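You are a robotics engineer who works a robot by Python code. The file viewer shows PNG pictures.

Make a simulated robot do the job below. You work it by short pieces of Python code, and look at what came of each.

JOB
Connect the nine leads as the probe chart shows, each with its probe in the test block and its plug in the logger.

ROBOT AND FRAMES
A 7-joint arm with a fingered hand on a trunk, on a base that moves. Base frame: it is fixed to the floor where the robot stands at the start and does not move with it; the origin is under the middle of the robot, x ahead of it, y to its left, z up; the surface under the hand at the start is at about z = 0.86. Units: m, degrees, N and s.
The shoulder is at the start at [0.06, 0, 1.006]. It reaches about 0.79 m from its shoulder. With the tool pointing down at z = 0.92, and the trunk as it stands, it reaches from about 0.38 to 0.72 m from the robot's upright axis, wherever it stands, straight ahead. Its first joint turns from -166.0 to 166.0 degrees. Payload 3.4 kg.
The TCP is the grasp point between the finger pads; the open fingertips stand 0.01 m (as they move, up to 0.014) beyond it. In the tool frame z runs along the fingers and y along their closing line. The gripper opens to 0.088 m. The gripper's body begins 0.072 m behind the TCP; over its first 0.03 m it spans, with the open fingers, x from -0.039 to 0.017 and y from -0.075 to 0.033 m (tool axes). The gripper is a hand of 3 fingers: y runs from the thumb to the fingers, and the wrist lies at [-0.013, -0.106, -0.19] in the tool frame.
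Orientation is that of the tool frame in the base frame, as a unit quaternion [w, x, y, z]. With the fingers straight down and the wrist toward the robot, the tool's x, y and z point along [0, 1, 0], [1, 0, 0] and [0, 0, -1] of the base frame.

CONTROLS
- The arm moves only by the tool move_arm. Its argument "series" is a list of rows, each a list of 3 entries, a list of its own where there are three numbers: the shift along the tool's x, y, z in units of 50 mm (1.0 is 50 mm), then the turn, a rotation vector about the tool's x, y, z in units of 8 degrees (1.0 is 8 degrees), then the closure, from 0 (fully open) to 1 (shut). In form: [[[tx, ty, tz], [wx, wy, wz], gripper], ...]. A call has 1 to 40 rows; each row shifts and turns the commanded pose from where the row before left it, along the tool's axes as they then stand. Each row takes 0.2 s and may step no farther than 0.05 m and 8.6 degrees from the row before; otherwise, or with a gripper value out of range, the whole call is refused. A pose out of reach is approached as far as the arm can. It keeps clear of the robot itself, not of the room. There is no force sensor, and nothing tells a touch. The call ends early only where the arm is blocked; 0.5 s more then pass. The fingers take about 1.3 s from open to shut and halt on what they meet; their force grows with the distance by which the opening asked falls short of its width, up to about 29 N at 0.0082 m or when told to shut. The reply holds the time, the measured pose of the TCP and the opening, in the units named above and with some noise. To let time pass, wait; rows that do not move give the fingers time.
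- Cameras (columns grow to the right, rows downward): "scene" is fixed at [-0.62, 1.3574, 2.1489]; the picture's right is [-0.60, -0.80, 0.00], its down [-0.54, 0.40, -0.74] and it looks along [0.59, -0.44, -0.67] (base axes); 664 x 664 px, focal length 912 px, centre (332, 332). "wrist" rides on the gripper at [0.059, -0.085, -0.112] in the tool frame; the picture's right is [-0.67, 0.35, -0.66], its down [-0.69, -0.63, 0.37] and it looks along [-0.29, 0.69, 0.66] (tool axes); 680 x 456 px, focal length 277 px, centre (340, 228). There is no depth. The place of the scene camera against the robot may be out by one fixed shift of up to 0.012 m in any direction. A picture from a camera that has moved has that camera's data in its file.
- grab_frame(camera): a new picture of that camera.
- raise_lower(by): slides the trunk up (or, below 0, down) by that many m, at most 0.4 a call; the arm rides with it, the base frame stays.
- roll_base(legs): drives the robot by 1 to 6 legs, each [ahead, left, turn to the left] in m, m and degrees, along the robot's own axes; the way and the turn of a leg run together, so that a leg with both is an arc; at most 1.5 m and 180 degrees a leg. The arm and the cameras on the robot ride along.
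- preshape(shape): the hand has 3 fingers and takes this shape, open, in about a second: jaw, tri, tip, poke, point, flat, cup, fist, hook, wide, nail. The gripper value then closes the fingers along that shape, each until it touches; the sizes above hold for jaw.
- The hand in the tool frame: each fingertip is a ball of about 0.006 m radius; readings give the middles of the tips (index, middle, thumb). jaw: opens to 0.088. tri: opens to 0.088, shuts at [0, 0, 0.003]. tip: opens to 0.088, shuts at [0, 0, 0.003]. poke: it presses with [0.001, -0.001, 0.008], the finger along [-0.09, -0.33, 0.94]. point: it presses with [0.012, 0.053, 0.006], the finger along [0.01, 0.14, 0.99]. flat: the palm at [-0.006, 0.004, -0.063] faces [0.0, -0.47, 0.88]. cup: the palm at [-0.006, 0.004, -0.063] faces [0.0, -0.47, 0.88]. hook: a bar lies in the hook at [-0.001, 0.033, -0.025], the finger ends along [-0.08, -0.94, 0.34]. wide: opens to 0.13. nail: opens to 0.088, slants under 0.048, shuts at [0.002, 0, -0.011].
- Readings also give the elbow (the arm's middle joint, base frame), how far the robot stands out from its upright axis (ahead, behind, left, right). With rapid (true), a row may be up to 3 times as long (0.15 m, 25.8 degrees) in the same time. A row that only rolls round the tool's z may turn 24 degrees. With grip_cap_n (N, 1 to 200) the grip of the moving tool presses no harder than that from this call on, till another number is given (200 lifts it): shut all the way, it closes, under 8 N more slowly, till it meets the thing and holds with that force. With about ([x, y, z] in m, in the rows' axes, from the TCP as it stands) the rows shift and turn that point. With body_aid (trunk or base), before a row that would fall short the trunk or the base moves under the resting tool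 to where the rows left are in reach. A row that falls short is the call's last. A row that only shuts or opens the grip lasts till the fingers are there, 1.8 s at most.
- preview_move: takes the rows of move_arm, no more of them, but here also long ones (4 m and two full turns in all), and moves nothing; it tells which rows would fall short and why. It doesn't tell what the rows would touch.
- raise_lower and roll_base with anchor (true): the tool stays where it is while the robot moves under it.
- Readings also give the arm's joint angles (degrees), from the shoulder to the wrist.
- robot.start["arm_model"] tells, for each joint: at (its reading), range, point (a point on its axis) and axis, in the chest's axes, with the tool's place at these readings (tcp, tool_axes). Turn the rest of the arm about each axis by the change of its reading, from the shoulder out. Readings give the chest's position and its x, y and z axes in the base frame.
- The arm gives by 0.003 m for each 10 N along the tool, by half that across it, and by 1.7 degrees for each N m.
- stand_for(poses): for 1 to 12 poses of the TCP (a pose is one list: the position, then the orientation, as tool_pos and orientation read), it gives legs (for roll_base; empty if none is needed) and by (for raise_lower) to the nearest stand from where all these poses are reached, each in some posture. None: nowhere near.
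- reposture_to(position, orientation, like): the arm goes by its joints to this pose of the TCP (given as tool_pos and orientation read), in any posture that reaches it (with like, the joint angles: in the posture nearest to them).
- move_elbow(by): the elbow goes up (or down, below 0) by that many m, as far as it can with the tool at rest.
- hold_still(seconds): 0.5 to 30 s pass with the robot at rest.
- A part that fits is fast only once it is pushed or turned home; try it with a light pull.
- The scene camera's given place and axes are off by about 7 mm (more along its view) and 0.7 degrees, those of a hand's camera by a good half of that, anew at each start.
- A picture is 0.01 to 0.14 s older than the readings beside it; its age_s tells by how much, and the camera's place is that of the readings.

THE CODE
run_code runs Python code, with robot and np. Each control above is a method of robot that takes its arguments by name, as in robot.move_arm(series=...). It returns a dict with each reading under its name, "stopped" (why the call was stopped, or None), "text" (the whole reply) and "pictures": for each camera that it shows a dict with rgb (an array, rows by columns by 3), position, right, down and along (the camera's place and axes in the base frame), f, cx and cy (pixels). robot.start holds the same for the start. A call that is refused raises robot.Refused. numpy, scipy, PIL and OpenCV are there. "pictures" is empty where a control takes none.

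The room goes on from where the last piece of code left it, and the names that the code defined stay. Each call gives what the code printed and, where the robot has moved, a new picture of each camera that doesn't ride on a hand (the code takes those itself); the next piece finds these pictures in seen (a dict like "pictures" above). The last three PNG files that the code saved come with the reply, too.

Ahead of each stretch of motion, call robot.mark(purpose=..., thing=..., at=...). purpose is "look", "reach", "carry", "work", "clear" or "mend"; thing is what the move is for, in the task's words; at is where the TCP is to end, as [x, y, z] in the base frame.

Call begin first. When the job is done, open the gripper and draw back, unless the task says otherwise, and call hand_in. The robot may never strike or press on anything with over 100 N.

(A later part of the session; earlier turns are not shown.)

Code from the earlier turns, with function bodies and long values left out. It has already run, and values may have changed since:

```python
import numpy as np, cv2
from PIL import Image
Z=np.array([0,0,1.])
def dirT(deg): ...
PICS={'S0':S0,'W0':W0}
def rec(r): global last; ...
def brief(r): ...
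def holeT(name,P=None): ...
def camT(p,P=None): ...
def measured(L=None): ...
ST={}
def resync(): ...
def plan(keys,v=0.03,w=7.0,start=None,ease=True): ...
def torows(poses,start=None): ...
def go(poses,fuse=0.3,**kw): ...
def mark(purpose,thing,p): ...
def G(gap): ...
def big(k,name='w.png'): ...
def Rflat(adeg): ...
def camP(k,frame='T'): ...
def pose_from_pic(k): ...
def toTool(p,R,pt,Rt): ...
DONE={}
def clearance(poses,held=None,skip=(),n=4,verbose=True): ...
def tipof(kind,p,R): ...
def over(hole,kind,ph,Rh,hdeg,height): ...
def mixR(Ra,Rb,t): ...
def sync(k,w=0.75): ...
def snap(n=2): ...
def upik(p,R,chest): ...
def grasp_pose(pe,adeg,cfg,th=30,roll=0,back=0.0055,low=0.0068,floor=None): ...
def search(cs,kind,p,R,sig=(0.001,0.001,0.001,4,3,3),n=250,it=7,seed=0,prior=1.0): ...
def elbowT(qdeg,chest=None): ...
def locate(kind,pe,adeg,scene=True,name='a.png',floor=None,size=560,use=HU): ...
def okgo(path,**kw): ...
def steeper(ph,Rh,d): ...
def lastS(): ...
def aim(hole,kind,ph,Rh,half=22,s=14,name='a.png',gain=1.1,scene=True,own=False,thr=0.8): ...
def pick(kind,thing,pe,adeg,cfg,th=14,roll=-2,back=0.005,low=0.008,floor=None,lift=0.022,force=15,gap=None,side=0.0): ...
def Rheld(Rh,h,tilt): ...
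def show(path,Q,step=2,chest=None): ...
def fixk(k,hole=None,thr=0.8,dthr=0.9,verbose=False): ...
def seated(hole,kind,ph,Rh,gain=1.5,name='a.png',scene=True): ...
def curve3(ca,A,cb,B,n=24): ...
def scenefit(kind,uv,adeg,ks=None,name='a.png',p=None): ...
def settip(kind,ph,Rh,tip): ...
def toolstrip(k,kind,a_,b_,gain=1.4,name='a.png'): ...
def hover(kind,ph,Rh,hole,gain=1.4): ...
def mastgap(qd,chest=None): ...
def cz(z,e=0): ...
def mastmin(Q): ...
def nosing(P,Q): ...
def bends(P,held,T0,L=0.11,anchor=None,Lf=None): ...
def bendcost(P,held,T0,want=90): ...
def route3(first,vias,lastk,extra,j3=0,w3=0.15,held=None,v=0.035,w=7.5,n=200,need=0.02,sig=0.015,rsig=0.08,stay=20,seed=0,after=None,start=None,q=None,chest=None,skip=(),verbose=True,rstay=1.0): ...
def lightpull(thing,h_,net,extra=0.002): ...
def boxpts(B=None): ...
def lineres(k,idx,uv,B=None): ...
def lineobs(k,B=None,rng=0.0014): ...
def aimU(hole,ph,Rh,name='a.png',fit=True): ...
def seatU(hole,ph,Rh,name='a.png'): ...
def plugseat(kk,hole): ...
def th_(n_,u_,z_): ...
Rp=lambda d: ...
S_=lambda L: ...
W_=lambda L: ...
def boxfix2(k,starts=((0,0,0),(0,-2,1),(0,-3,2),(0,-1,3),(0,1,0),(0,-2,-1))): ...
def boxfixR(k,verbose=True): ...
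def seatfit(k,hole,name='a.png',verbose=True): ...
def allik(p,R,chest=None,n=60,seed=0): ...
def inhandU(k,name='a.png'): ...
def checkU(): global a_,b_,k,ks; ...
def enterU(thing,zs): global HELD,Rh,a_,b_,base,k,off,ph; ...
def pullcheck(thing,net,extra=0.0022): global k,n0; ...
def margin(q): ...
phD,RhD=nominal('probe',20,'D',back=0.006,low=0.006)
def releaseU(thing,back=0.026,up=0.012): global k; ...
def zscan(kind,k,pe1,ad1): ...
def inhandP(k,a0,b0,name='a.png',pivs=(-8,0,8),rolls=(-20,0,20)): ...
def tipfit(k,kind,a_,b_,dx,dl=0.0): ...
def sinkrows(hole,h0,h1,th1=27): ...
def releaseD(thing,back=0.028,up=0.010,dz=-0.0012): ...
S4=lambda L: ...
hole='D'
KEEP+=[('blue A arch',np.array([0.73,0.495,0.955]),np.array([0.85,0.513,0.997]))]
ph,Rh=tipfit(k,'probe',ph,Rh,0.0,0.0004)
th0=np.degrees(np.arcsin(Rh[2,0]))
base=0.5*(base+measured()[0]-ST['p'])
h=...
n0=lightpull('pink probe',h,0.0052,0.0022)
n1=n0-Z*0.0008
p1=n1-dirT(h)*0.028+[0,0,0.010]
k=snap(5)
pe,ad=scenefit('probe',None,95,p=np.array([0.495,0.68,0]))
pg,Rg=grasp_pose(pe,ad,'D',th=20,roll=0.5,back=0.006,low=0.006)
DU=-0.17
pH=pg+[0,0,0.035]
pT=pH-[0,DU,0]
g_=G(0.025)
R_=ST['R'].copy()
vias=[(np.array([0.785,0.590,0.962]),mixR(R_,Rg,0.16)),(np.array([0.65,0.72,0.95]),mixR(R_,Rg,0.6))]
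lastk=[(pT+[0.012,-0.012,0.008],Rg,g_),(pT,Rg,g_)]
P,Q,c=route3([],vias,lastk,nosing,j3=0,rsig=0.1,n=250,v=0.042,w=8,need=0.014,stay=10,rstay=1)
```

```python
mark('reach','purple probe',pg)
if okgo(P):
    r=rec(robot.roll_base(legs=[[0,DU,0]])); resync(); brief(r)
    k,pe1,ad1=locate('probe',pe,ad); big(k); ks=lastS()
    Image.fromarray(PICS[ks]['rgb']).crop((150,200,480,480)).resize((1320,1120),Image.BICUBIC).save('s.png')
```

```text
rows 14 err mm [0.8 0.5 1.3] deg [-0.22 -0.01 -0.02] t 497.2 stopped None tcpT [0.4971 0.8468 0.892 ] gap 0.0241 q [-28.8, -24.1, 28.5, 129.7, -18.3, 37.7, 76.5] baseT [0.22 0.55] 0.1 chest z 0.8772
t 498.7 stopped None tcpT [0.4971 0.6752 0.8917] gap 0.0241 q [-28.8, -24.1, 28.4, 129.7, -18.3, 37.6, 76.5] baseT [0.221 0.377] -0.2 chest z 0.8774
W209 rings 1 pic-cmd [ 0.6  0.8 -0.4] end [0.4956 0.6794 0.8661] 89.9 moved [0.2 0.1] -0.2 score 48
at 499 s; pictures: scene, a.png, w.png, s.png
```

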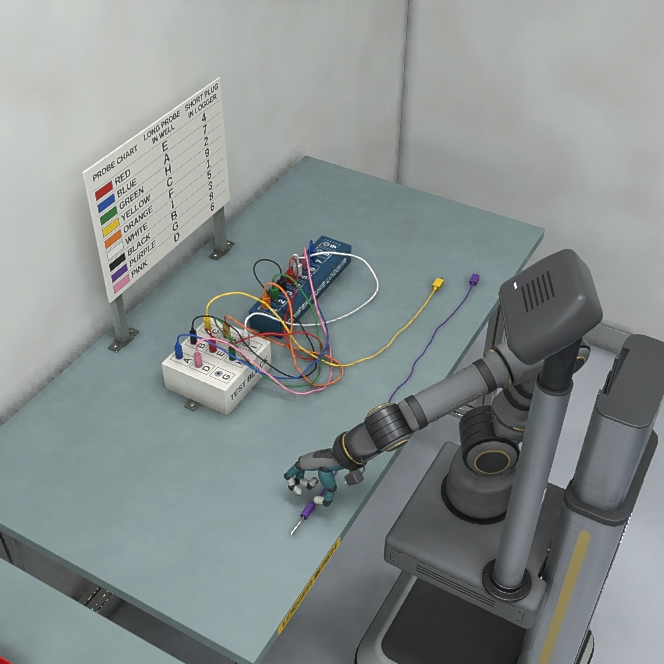

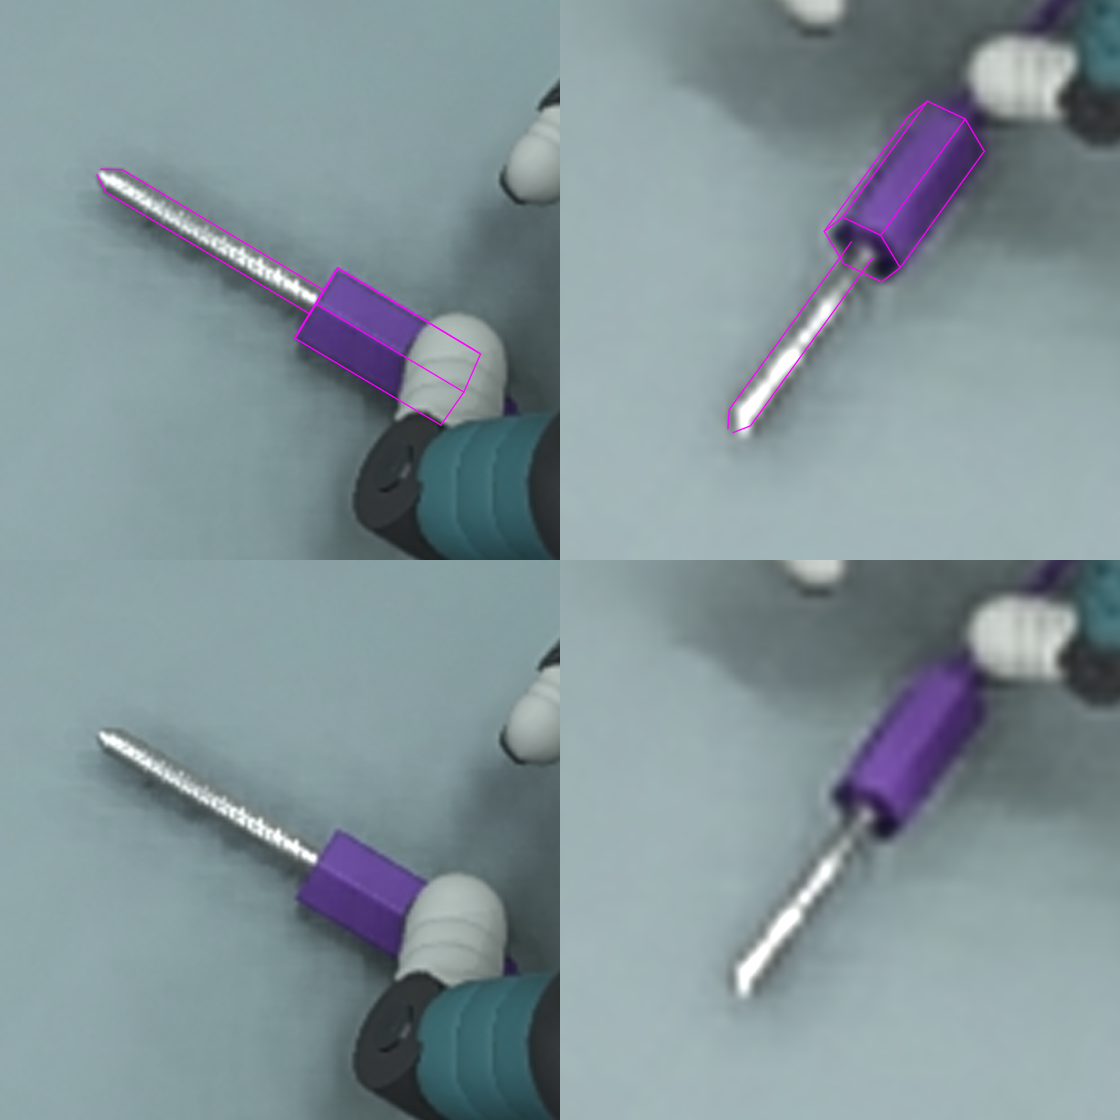

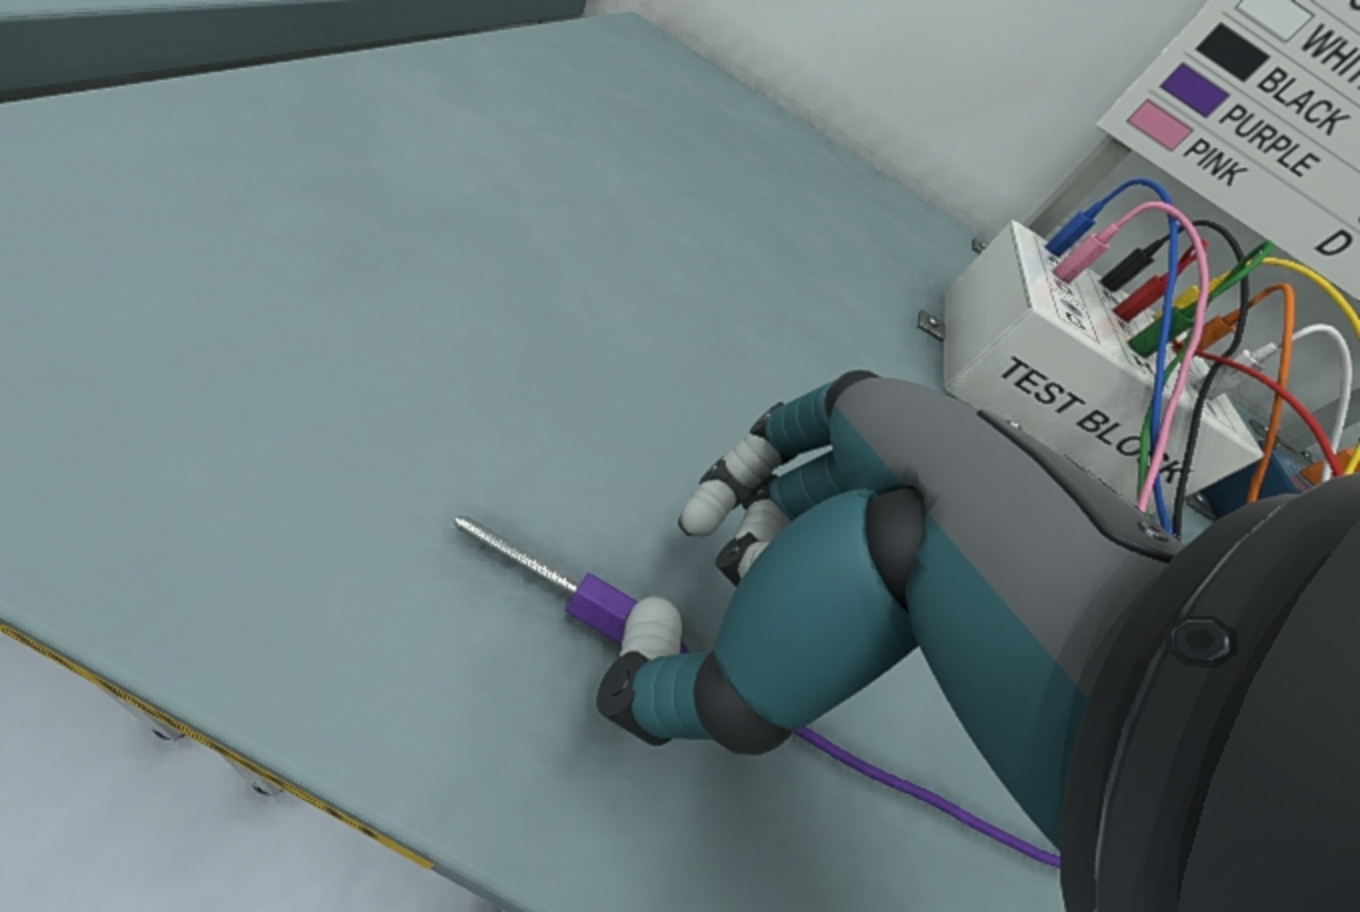

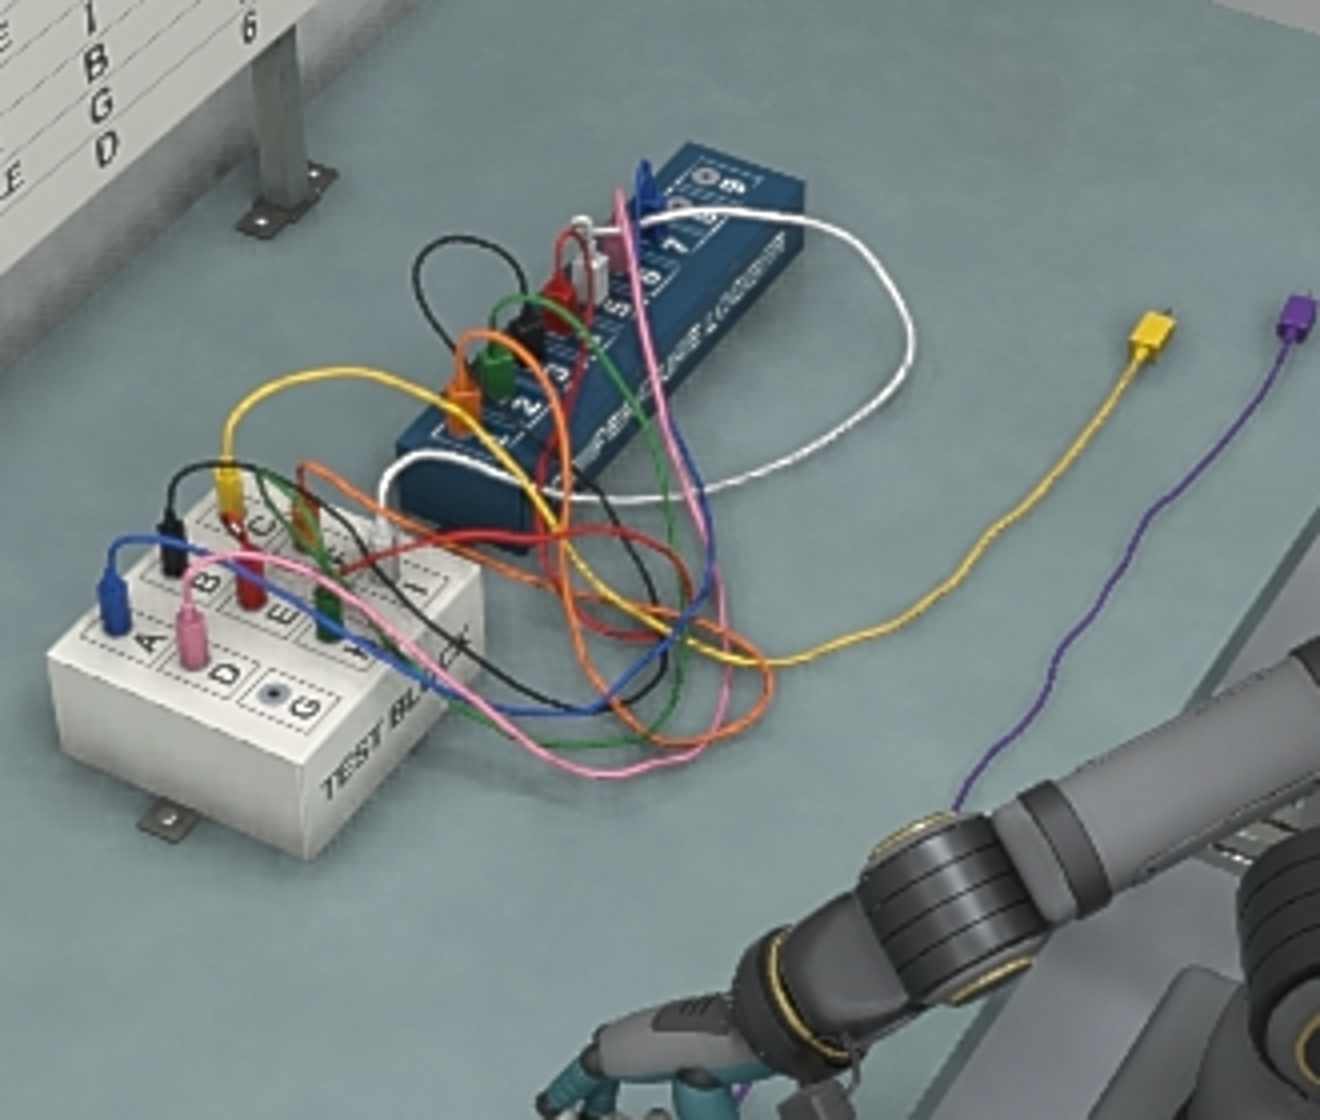

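```python
pinkA=curve3(camT(PICS[ks]),S4([(189,580),(205,559),(245,553),(295,566),(345,597),(400,642),(460,690),(520,740),(570,768)]),camP(k),W_([(1125,218),(1160,204),(1190,225),(1204,275),(1197,335),(1178,400),(1160,460),(1143,508)]),14); print(pinkA.round(3))
res=pick('probe','purple probe',pe1,ad1,'D',th=20,roll=0.5,back=0.006,low=0.006,force=12,lift=0.025,gap=0.022,side=0.0008)
if res:
    k=snap(5); a0,b0=toTool(pe1,Rflat(ad1),*res); print((a0*1e3).round(1),b0[:,0].round(3)); ph,Rh=inhandP(k,a0,b0)
```

```text
[[0.826 0.524 0.986]
 [0.822 0.512 0.99 ]
 [0.809 0.5   0.987]
 [0.796 0.491 0.981]
 [0.779 0.486 0.972]
 [0.758 0.487 0.965]
 [0.737 0.489 0.957]
 [0.724 0.487 0.948]
 [0.713 0.484 0.939]
 [0.699 0.483 0.931]
 [0.685 0.484 0.923]
 [0.675 0.481 0.914]
 [0.67  0.474 0.902]]
rows 6 err mm [-0.1 -1.8  0.1] deg [-0.23 -0.02  0.02] t 501.3 stopped None tcpT [0.4961 0.6736 0.8549] gap 0.0123 q [-25.5, -22.5, 32.9, 134.6, -21.8, 31.4, 82.2] baseT [0.222 0.377] -0.2 chest z 0.8774
shut: [[0.0044, 0.0091, -0.0112], [-0.0062, -0.0034, -0.0433], [0.0018, -0.0139, -0.0113]]
rows 5 err mm [-0.9 -0.4 -0.7] deg [-0.14  0.01  0.05] t 502.7 stopped None tcpT [0.497  0.6752 0.8796] gap 0.009 q [-27.6, -23.9, 30.1, 131.4, -18.9, 35.6, 78.1] baseT [0.221 0.377] -0.2 chest z 0.8774
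lifted: [[0.0026, 0.0094, -0.0095], [-0.0066, -0.0031, -0.0477], [0.0022, -0.0131, -0.0123]]
[ 6.8 -1.3 -9.4] [ 0.94  -0.     0.342]
[ 7.9 -2.6 -9.6] [ 0.939 -0.046  0.34 ] theta 19.8 tip [61.  -5.3  9.5] 270
[ 7.1 -1.3 -7.5] [ 0.933 -0.028  0.359] theta 21.1 tip [59.8 -2.9 12.8] 220
[10.1 -2.5 -8.3] [0.907 0.015 0.421] theta 24.9 tip [61.3 -1.7 15.4] 200
[ 6.9 -1.  -6.9] [ 0.934 -0.03   0.357] theta 20.9 tip [59.6 -2.7 13.3] 194
at 503 s; pictures: scene, a.png
```

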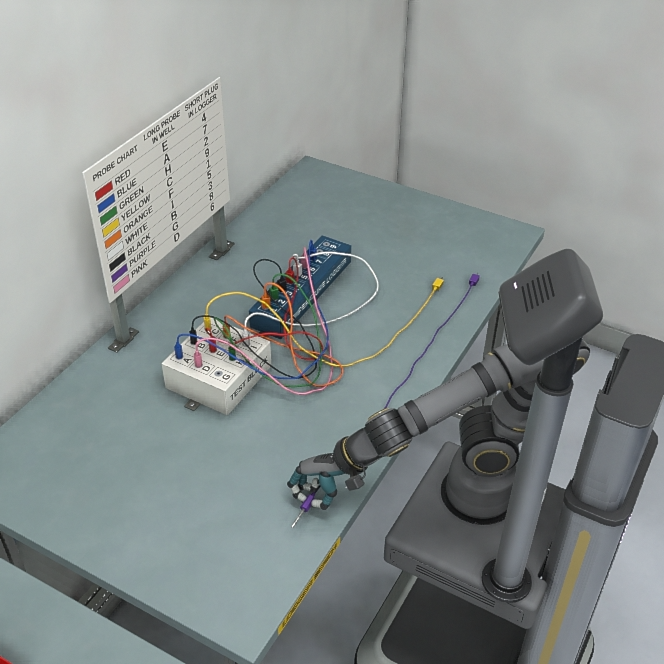

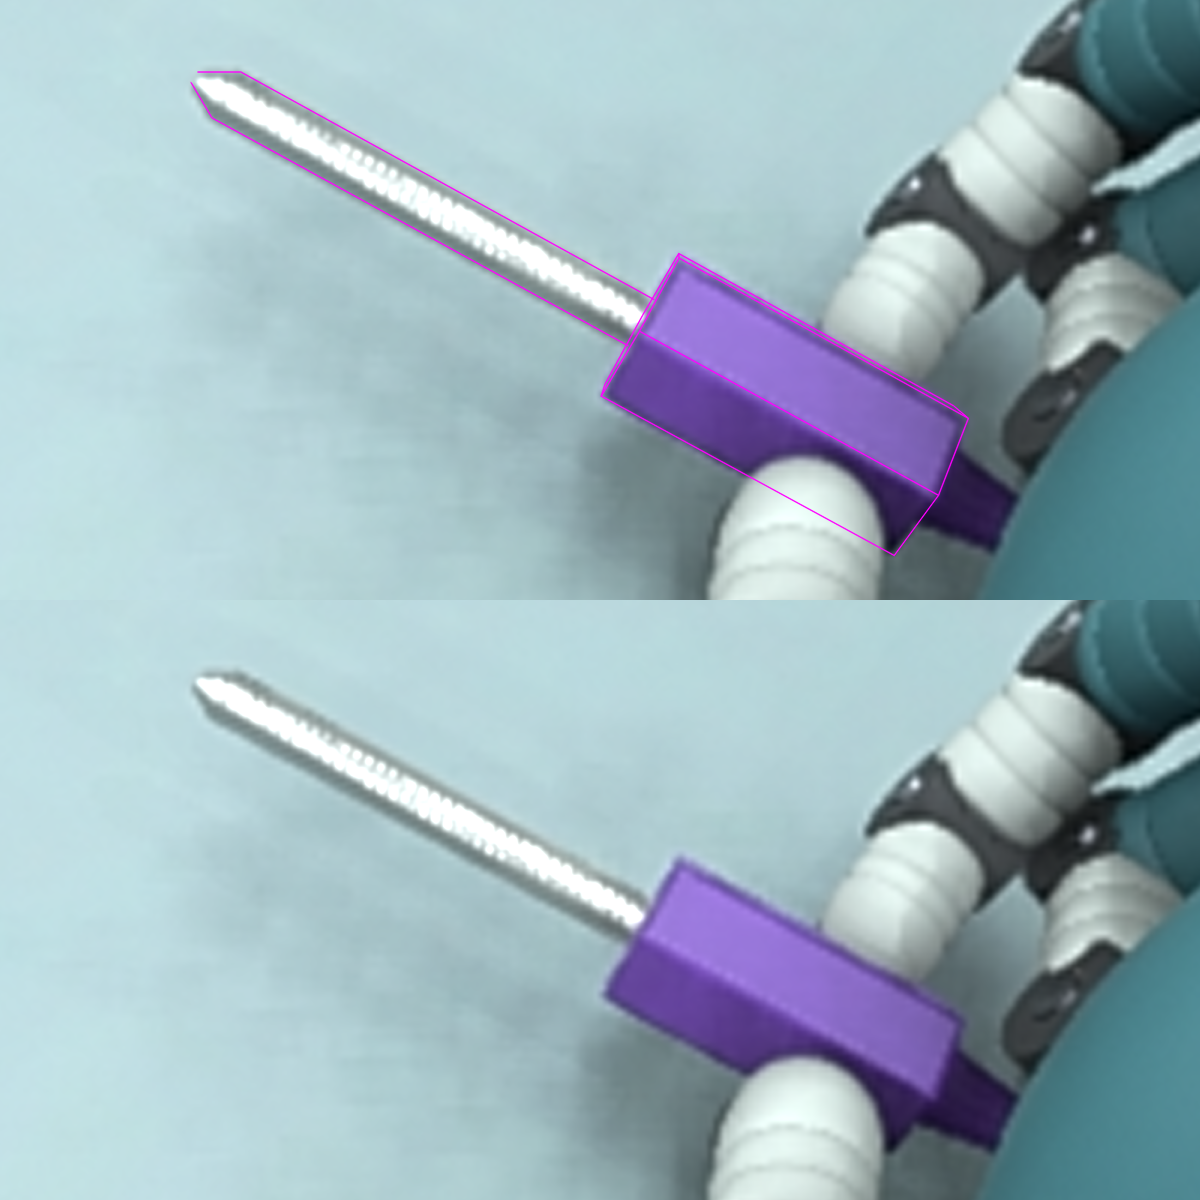

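```python
HELD=('probe',ph,Rh); hole='G'; h=-52
KEEP+=[('pink D arch',np.array([0.66,0.475,0.]),np.array([0.80,0.495,0.985]))]
p4,R4=over(hole,'probe',ph,Rh,h,0.018); p4=p4+[-0.003,0.004,0]; print(p4.round(3))
vias=[(np.array([0.535,0.650,0.922]),Rheld(Rh,-78,82)),(np.array([0.640,0.595,0.985]),Rheld(Rh,-58,50))]
lastk=[(p4+[-0.030,0.016,0.010],Rheld(Rh,h,12),1.0),(p4,R4,1.0)]
aft=plan([over(hole,'probe',*steeper(ph,Rh,5),h,-0.045)+(1.0,)],start=(p4,R4,1.0))
T0=(0.495,0.50)
P,Q,c=route3([],vias,lastk,lambda P,Q:1.0*bendcost(P,HELD,T0,want=-90)+nosing(P,Q),j3=10,held=HELD,after=aft,rsig=0.08,n=250,v=0.028,w=7,need=0.016,stay=40,rstay=3,skip=('blue A arch',))
cl=clearance(P[1:],HELD,n=6); show(P,Q[:len(P)],2); print(bends(P,HELD,T0)[::2].round().T); clearance(aft[-1:],None,n=5)
if cl>0.005:
    mark('carry','purple probe',over(hole,'probe',ph,Rh,h,-0.0425)[0]); okgo(P,grip_cap_n=16); print(last['fingertips'])
    k,ks,a_,b_=hover('probe',ph,Rh,hole,gain=1.2)
```

```text
[0.789 0.523 1.008]
route 16 rows cost 19.4 extra 1.9 short 0.0 nudges [[10.0, 0.0, 0.0], [-1.0, 3.0, 0.0]] [10. 15.]
end [-22.  12.  12. 103. -92.  45.  35.] j1 -27..-22 j4 94..130 j5 -92..-20 j6 37..49 j7 12..75 step 11 miss 0 elbow [0.36 0.42 1.13] mast 0.238
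clear: blue A arch 4mm tip_@14, block 18mm pin@14, pink D arch 24mm tip_@14, green loop 27mm ttip@14, table 32mm body@0, in D 40mm pin@14
[0.524 0.662 0.904] h 72 dip 76 [-27. -23.  27. 127. -23.  39.  68.] [0.21 0.36 1.13]
[0.563 0.64  0.936] h 25 dip 79 [-27. -21.  23. 122. -29.  41.  55.] [0.22 0.36 1.13]
[0.602 0.619 0.965] h -12 dip 72 [-26. -19.  19. 117. -34.  40.  42.] [0.23 0.37 1.13]
[0.645 0.595 0.987] h -27 dip 63 [-25. -15.  16. 112. -41.  39.  31.] [0.24 0.37 1.14]
[0.687 0.574 1.004] h -40 dip 53 [-23.  -8.  16. 104. -48.  43.  21.] [0.27 0.39 1.14]
[0.727 0.555 1.015] h -49 dip 42 [-22.  -0.  16.  96. -57.  48.  14.] [0.31 0.4  1.14]
[0.767 0.535 1.018] h -52 dip 29 [-22.   6.  15.  94. -71.  49.  14.] [0.33 0.41 1.13]
[0.789 0.523 1.008] h -52 dip 20 [-23.   9.  13.  97. -87.  48.  23.] [0.35 0.41 1.13]
[[  24.   60.   90.  114.  133.  148.  157.  151.]
 [ -20.  -41.  -51.  -58.  -66.  -75.  -99. -131.]]
clear: blue A arch -1mm tip_@0, block 8mm tip_@0, pink D arch 10mm tip_@0, in D 15mm idip@0, tail D 21mm idip@0
at 503 s; pictures: none, as the robot has not moved
```

```python
mark('carry','purple probe',over(hole,'probe',ph,Rh,h,-0.0425)[0]); okgo(P,grip_cap_n=16); print(last['fingertips'])
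k,ks,a_,b_=hover('probe',ph,Rh,hole,gain=1.2)
```

```text
rows 16 err mm [ 0.4 -0.9 -0.3] deg [0.13 0.08 0.12] t 507.3 stopped None tcpT [0.7894 0.5219 1.0085] gap 0.0076 q [-21.5, 8.6, 14.2, 97.0, -86.7, 47.9, 22.5] baseT [0.221 0.377] -0.2 chest z 0.8774
[[0.0035, 0.0078, -0.01], [-0.0069, -0.0023, -0.0489], [0.0045, -0.0131, -0.0112]]
rings ['G']
  in hand [  7.5  -2.4 -10.4] [ 0.988 -0.028  0.152] tip [63.3 -3.9 -1.8] 160
  in hand [  7.9  -2.3 -10.9] [ 0.99  -0.053  0.133] tip [63.8 -5.4 -3.4] 153
  in hand [  7.7  -2.2 -10.1] [ 0.994 -0.107  0.034] tip [63.9 -8.3 -8.2] 143
  in hand [  7.6  -2.4 -10.4] [ 0.984 -0.169 -0.059] tip [ 63.2 -12.  -13.7] 140
W211 S160 pic-cmd [ 0.1 -0.3  0.3] axis [-0.105  0.166 -0.981] theta 8.8 tip - hole [-8.8 13.4 19.9]
at 507 s; pictures: scene, w.png, a.png, s.png
```

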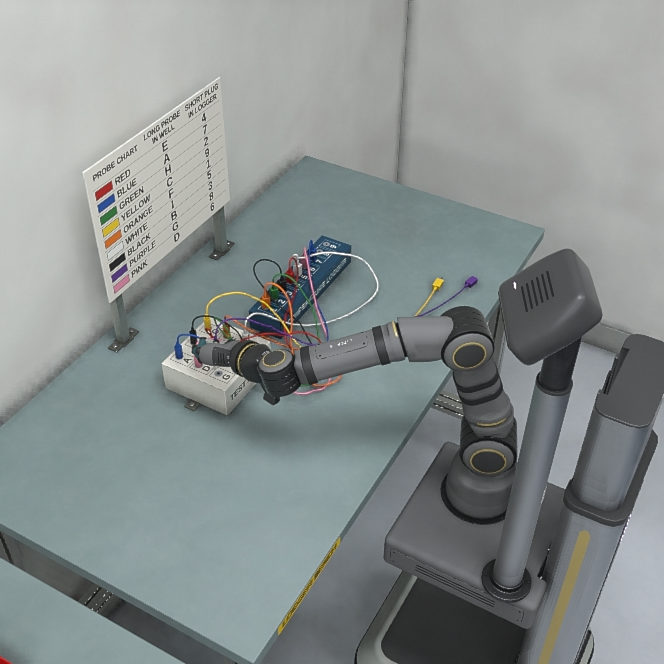

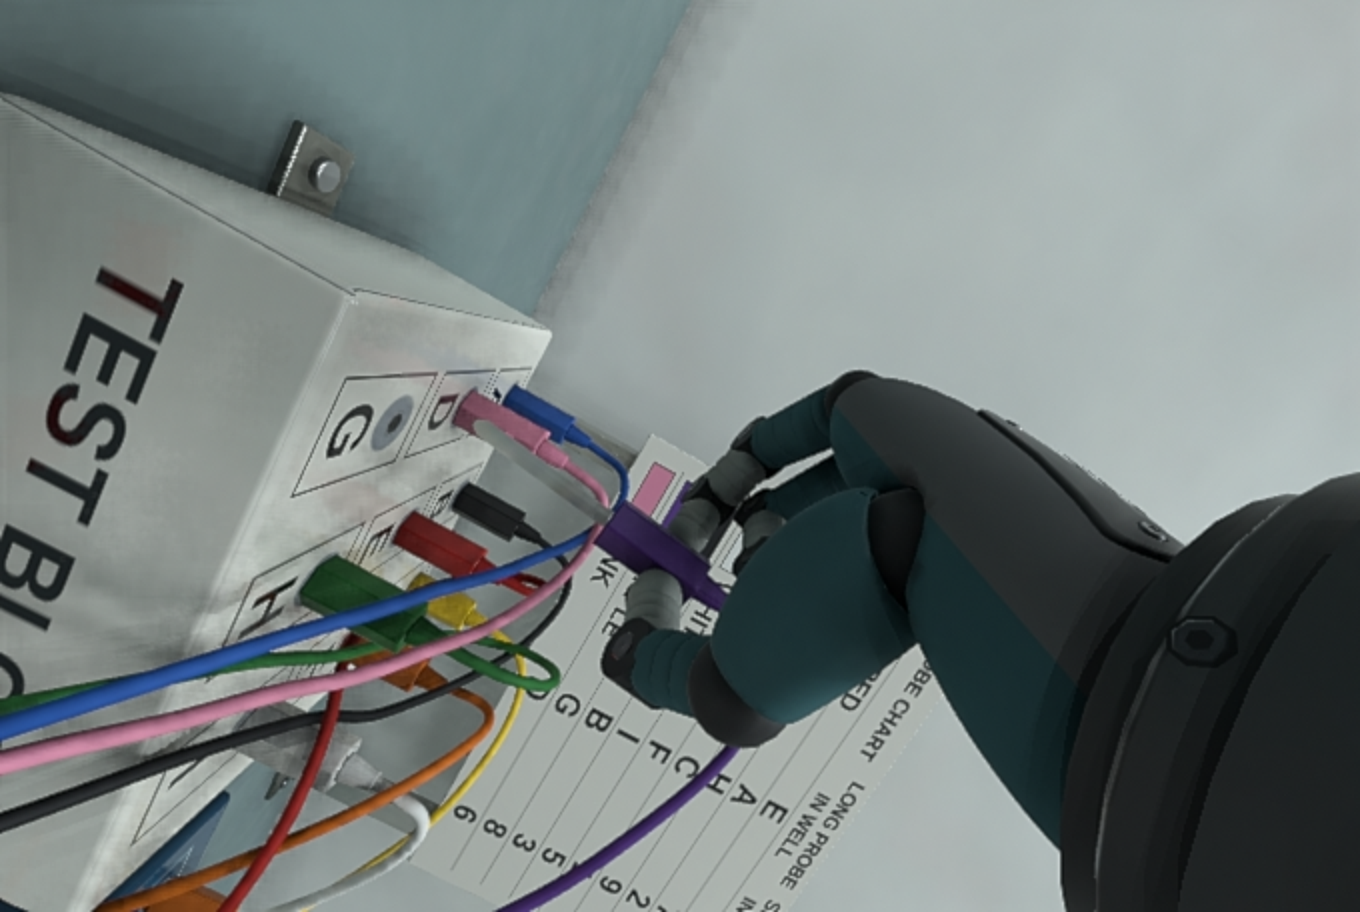

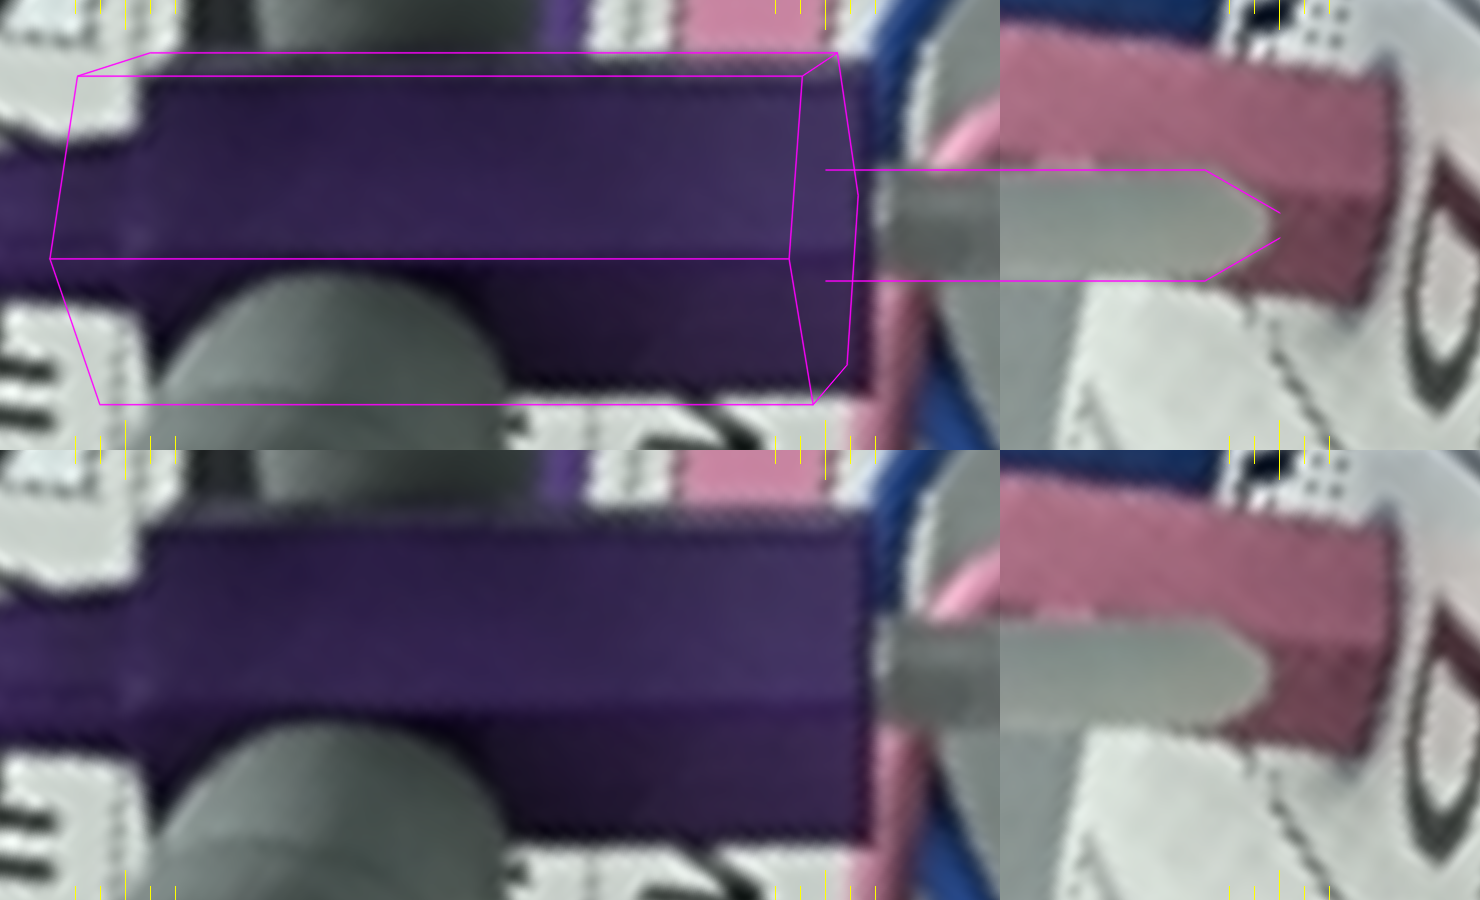

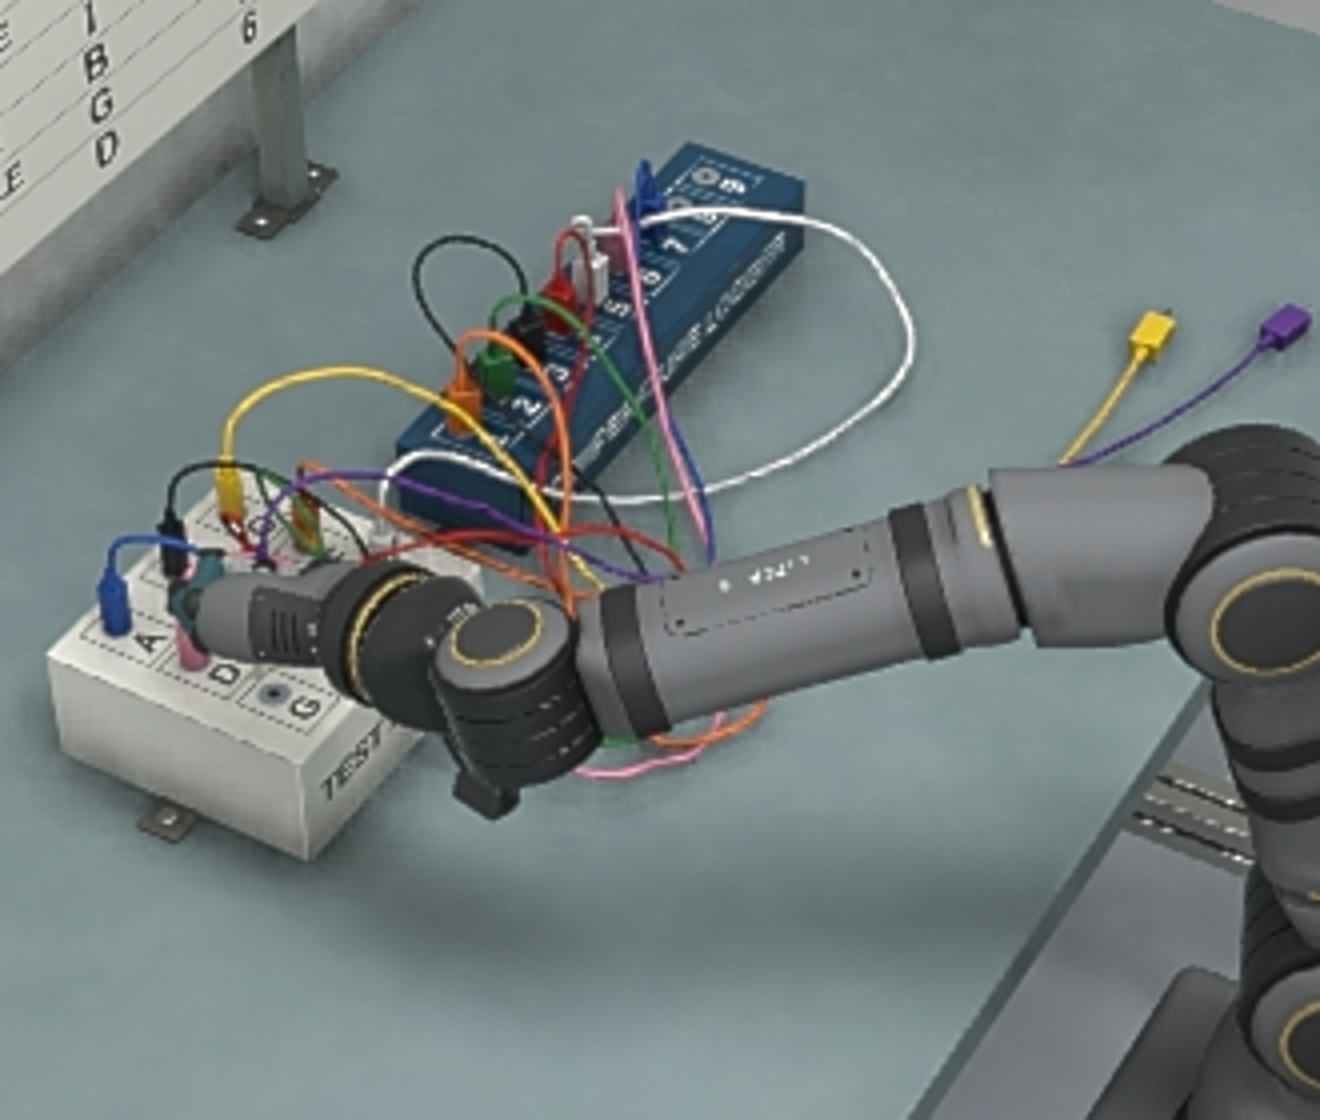

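```python
a1=a_+b_[:,0]*0.00175
a2,b2=tipfit(k,'probe',a1,b_,-0.0019,0.0)
pt,Rt=pose_from_pic(k); cw=camP(k,'tool'); outs=[]
for s_ in range(5):
    a3,b3,sc=search([cw],'probe',a2,b2,sig=(0.0007,0.0007,0.0007,4,2.5,2.5),n=160,it=7,seed=s_); outs.append((sc,a3,b3)); print((a3*1e3).round(1),b3[:,0].round(3),(tipof('probe',a3,b3)*1e3).round(1),round(sc),((pt+Rt@tipof('probe',a3,b3)-holeT(hole))*1e3).round(1))
sc,a3,b3=max(outs,key=lambda t:t[0]); toolstrip(k,'probe',a3,b3,1.5,name='strip.png')
```

```text
tip [63.3  1.6  6.2] axis [0.959 0.062 0.277] theta 16.1 other [ 63.  -17.3 -21.4]
[ 9.  -1.8 -9.3] [0.96  0.06  0.274] [63.3  1.6  6.2] 234 [ 0.2 10.8 17.6]
[ 9.  -1.8 -9.4] [0.96  0.061 0.275] [63.2  1.6  6.2] 235 [ 0.2 10.8 17.6]
[ 9.  -1.9 -9.3] [0.959 0.063 0.277] [63.2  1.7  6.3] 234 [ 0.4 10.7 17.5]
[ 9.  -1.8 -9.3] [0.96  0.06  0.274] [63.3  1.6  6.2] 234 [ 0.2 10.8 17.6]
[ 9.1 -1.9 -9.4] [0.959 0.061 0.275] [63.3  1.5  6.1] 233 [ 0.1 10.8 17.6]
at 507 s; pictures: strip.png
```

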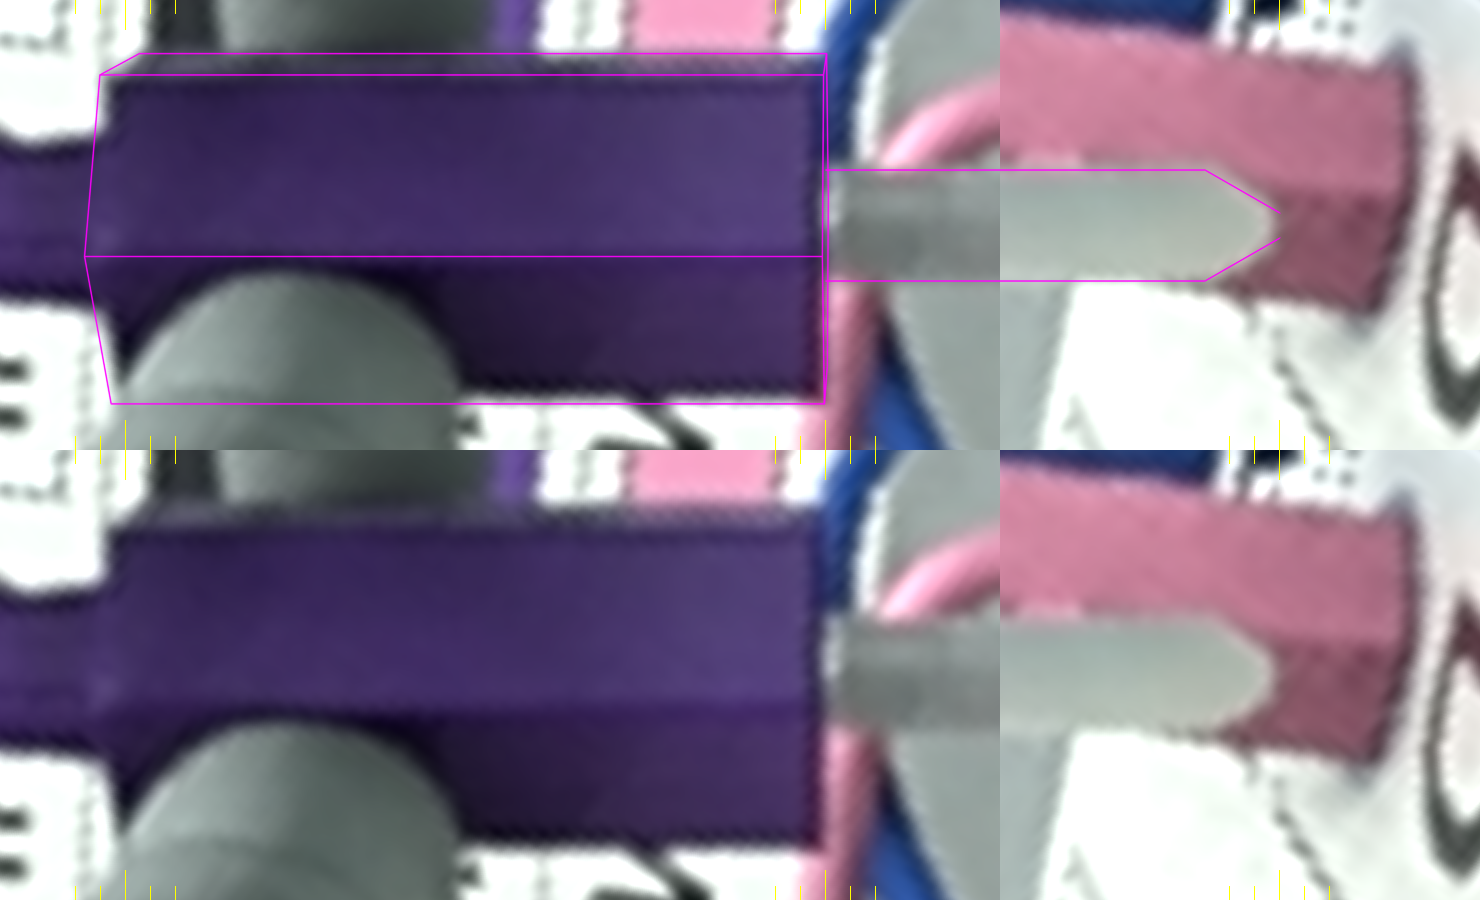

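```python
ph,Rh=settip('probe',a3,b3,tipof('probe',a3,b3)+[0,-0.0018,0]); HELD=('probe',ph,Rh); sync(k,0.8); h=-54
p5,R5=over(hole,'probe',ph,Rh,h,0.003)
path=plan([(p5+[0,0.002,0.005],R5,1.0),(p5,R5,1.0)],v=0.007,w=2.5)
clearance(path,HELD,n=5); okgo(path,fuse=0); print(last['fingertips'])
def aimP():
    global k,a3,b3,pt,Rt
    k=snap(5); r=fixk(k,None,0.8); pt,Rt=pose_from_pic(k); cw=camP(k,'tool'); outs=[]
    for i,dy in enumerate((0,0,-0.002,0.002,-0.004)):
        a2,b2=settip('probe',ph,Rh,tipof('probe',ph,Rh)+[0,dy,0]); a2=a2+b2[:,0]*dy*0.14
        a3,b3,sc=search([cw],'probe',a2,b2,sig=(0.0006,0.0006,0.0006,4,2,2),n=160,it=7,seed=i); outs.append((sc,a3,b3))
    outs.sort(key=lambda t:-t[0])
    for sc,a3,b3 in outs[:4]: print((a3*1e3).round(1),b3[:,0].round(3),(tipof('probe',a3,b3)*1e3).round(1),round(sc),'tip - hole',((pt+Rt@tipof('probe',a3,b3)-holeT(hole))*1e3).round(1))
    sc,a3,b3=outs[0]; k=aim(hole,'probe',a3,b3,scene=True,own=True,gain=1.2); toolstrip(k,'probe',a3,b3,1.4,name='strip.png'); pt,Rt=pose_from_pic(k); print('axis',(Rt@b3[:,0]).round(3))
aimP()
```

```text
clear: blue A arch -8mm tip_@4, block 3mm pin@4, pink D arch 14mm tip_@4, green loop 23mm tip_@4, tail D 32mm idip@4
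rows 5 err mm [-0.7 -2.1 -0.5] deg [-0.12 -0.23  0.19] t 508.7 stopped None tcpT [0.7907 0.5163 0.9948] gap 0.0076 q [-22.1, 10.7, 13.9, 97.9, -90.0, 50.2, 21.1] baseT [0.221 0.377] -0.2 chest z 0.8782
[[0.0035, 0.0078, -0.01], [-0.0069, -0.0023, -0.0489], [0.0045, -0.0131, -0.0112]]
[ 8.9 -1.7 -9.2] [0.956 0.065 0.287] [62.9  2.   7.1] 248 tip - hole [ 1.8 -0.4  2.5]
[ 8.8 -1.4 -8.8] [0.955 0.067 0.288] [62.8  2.4  7.5] 243 tip - hole [ 2.4 -0.5  2.5]
[ 8.8 -1.4 -8.8] [0.955 0.068 0.289] [62.8  2.4  7.5] 242 tip - hole [ 2.5 -0.5  2.5]
[ 8.8 -1.3 -8.8] [0.955 0.067 0.288] [62.8  2.4  7.5] 240 tip - hole [ 2.5 -0.5  2.5]
W213 rings ['G'] pic-cmd [-0.7 -0.8 -0.6] meas-cmd [-0.7 -2.1 -0.5] tip - hole [ 1.8 -0.4  2.5]
axis [ 0.039  0.007 -0.999]
at 509 s; pictures: scene, a.png, strip.png
```

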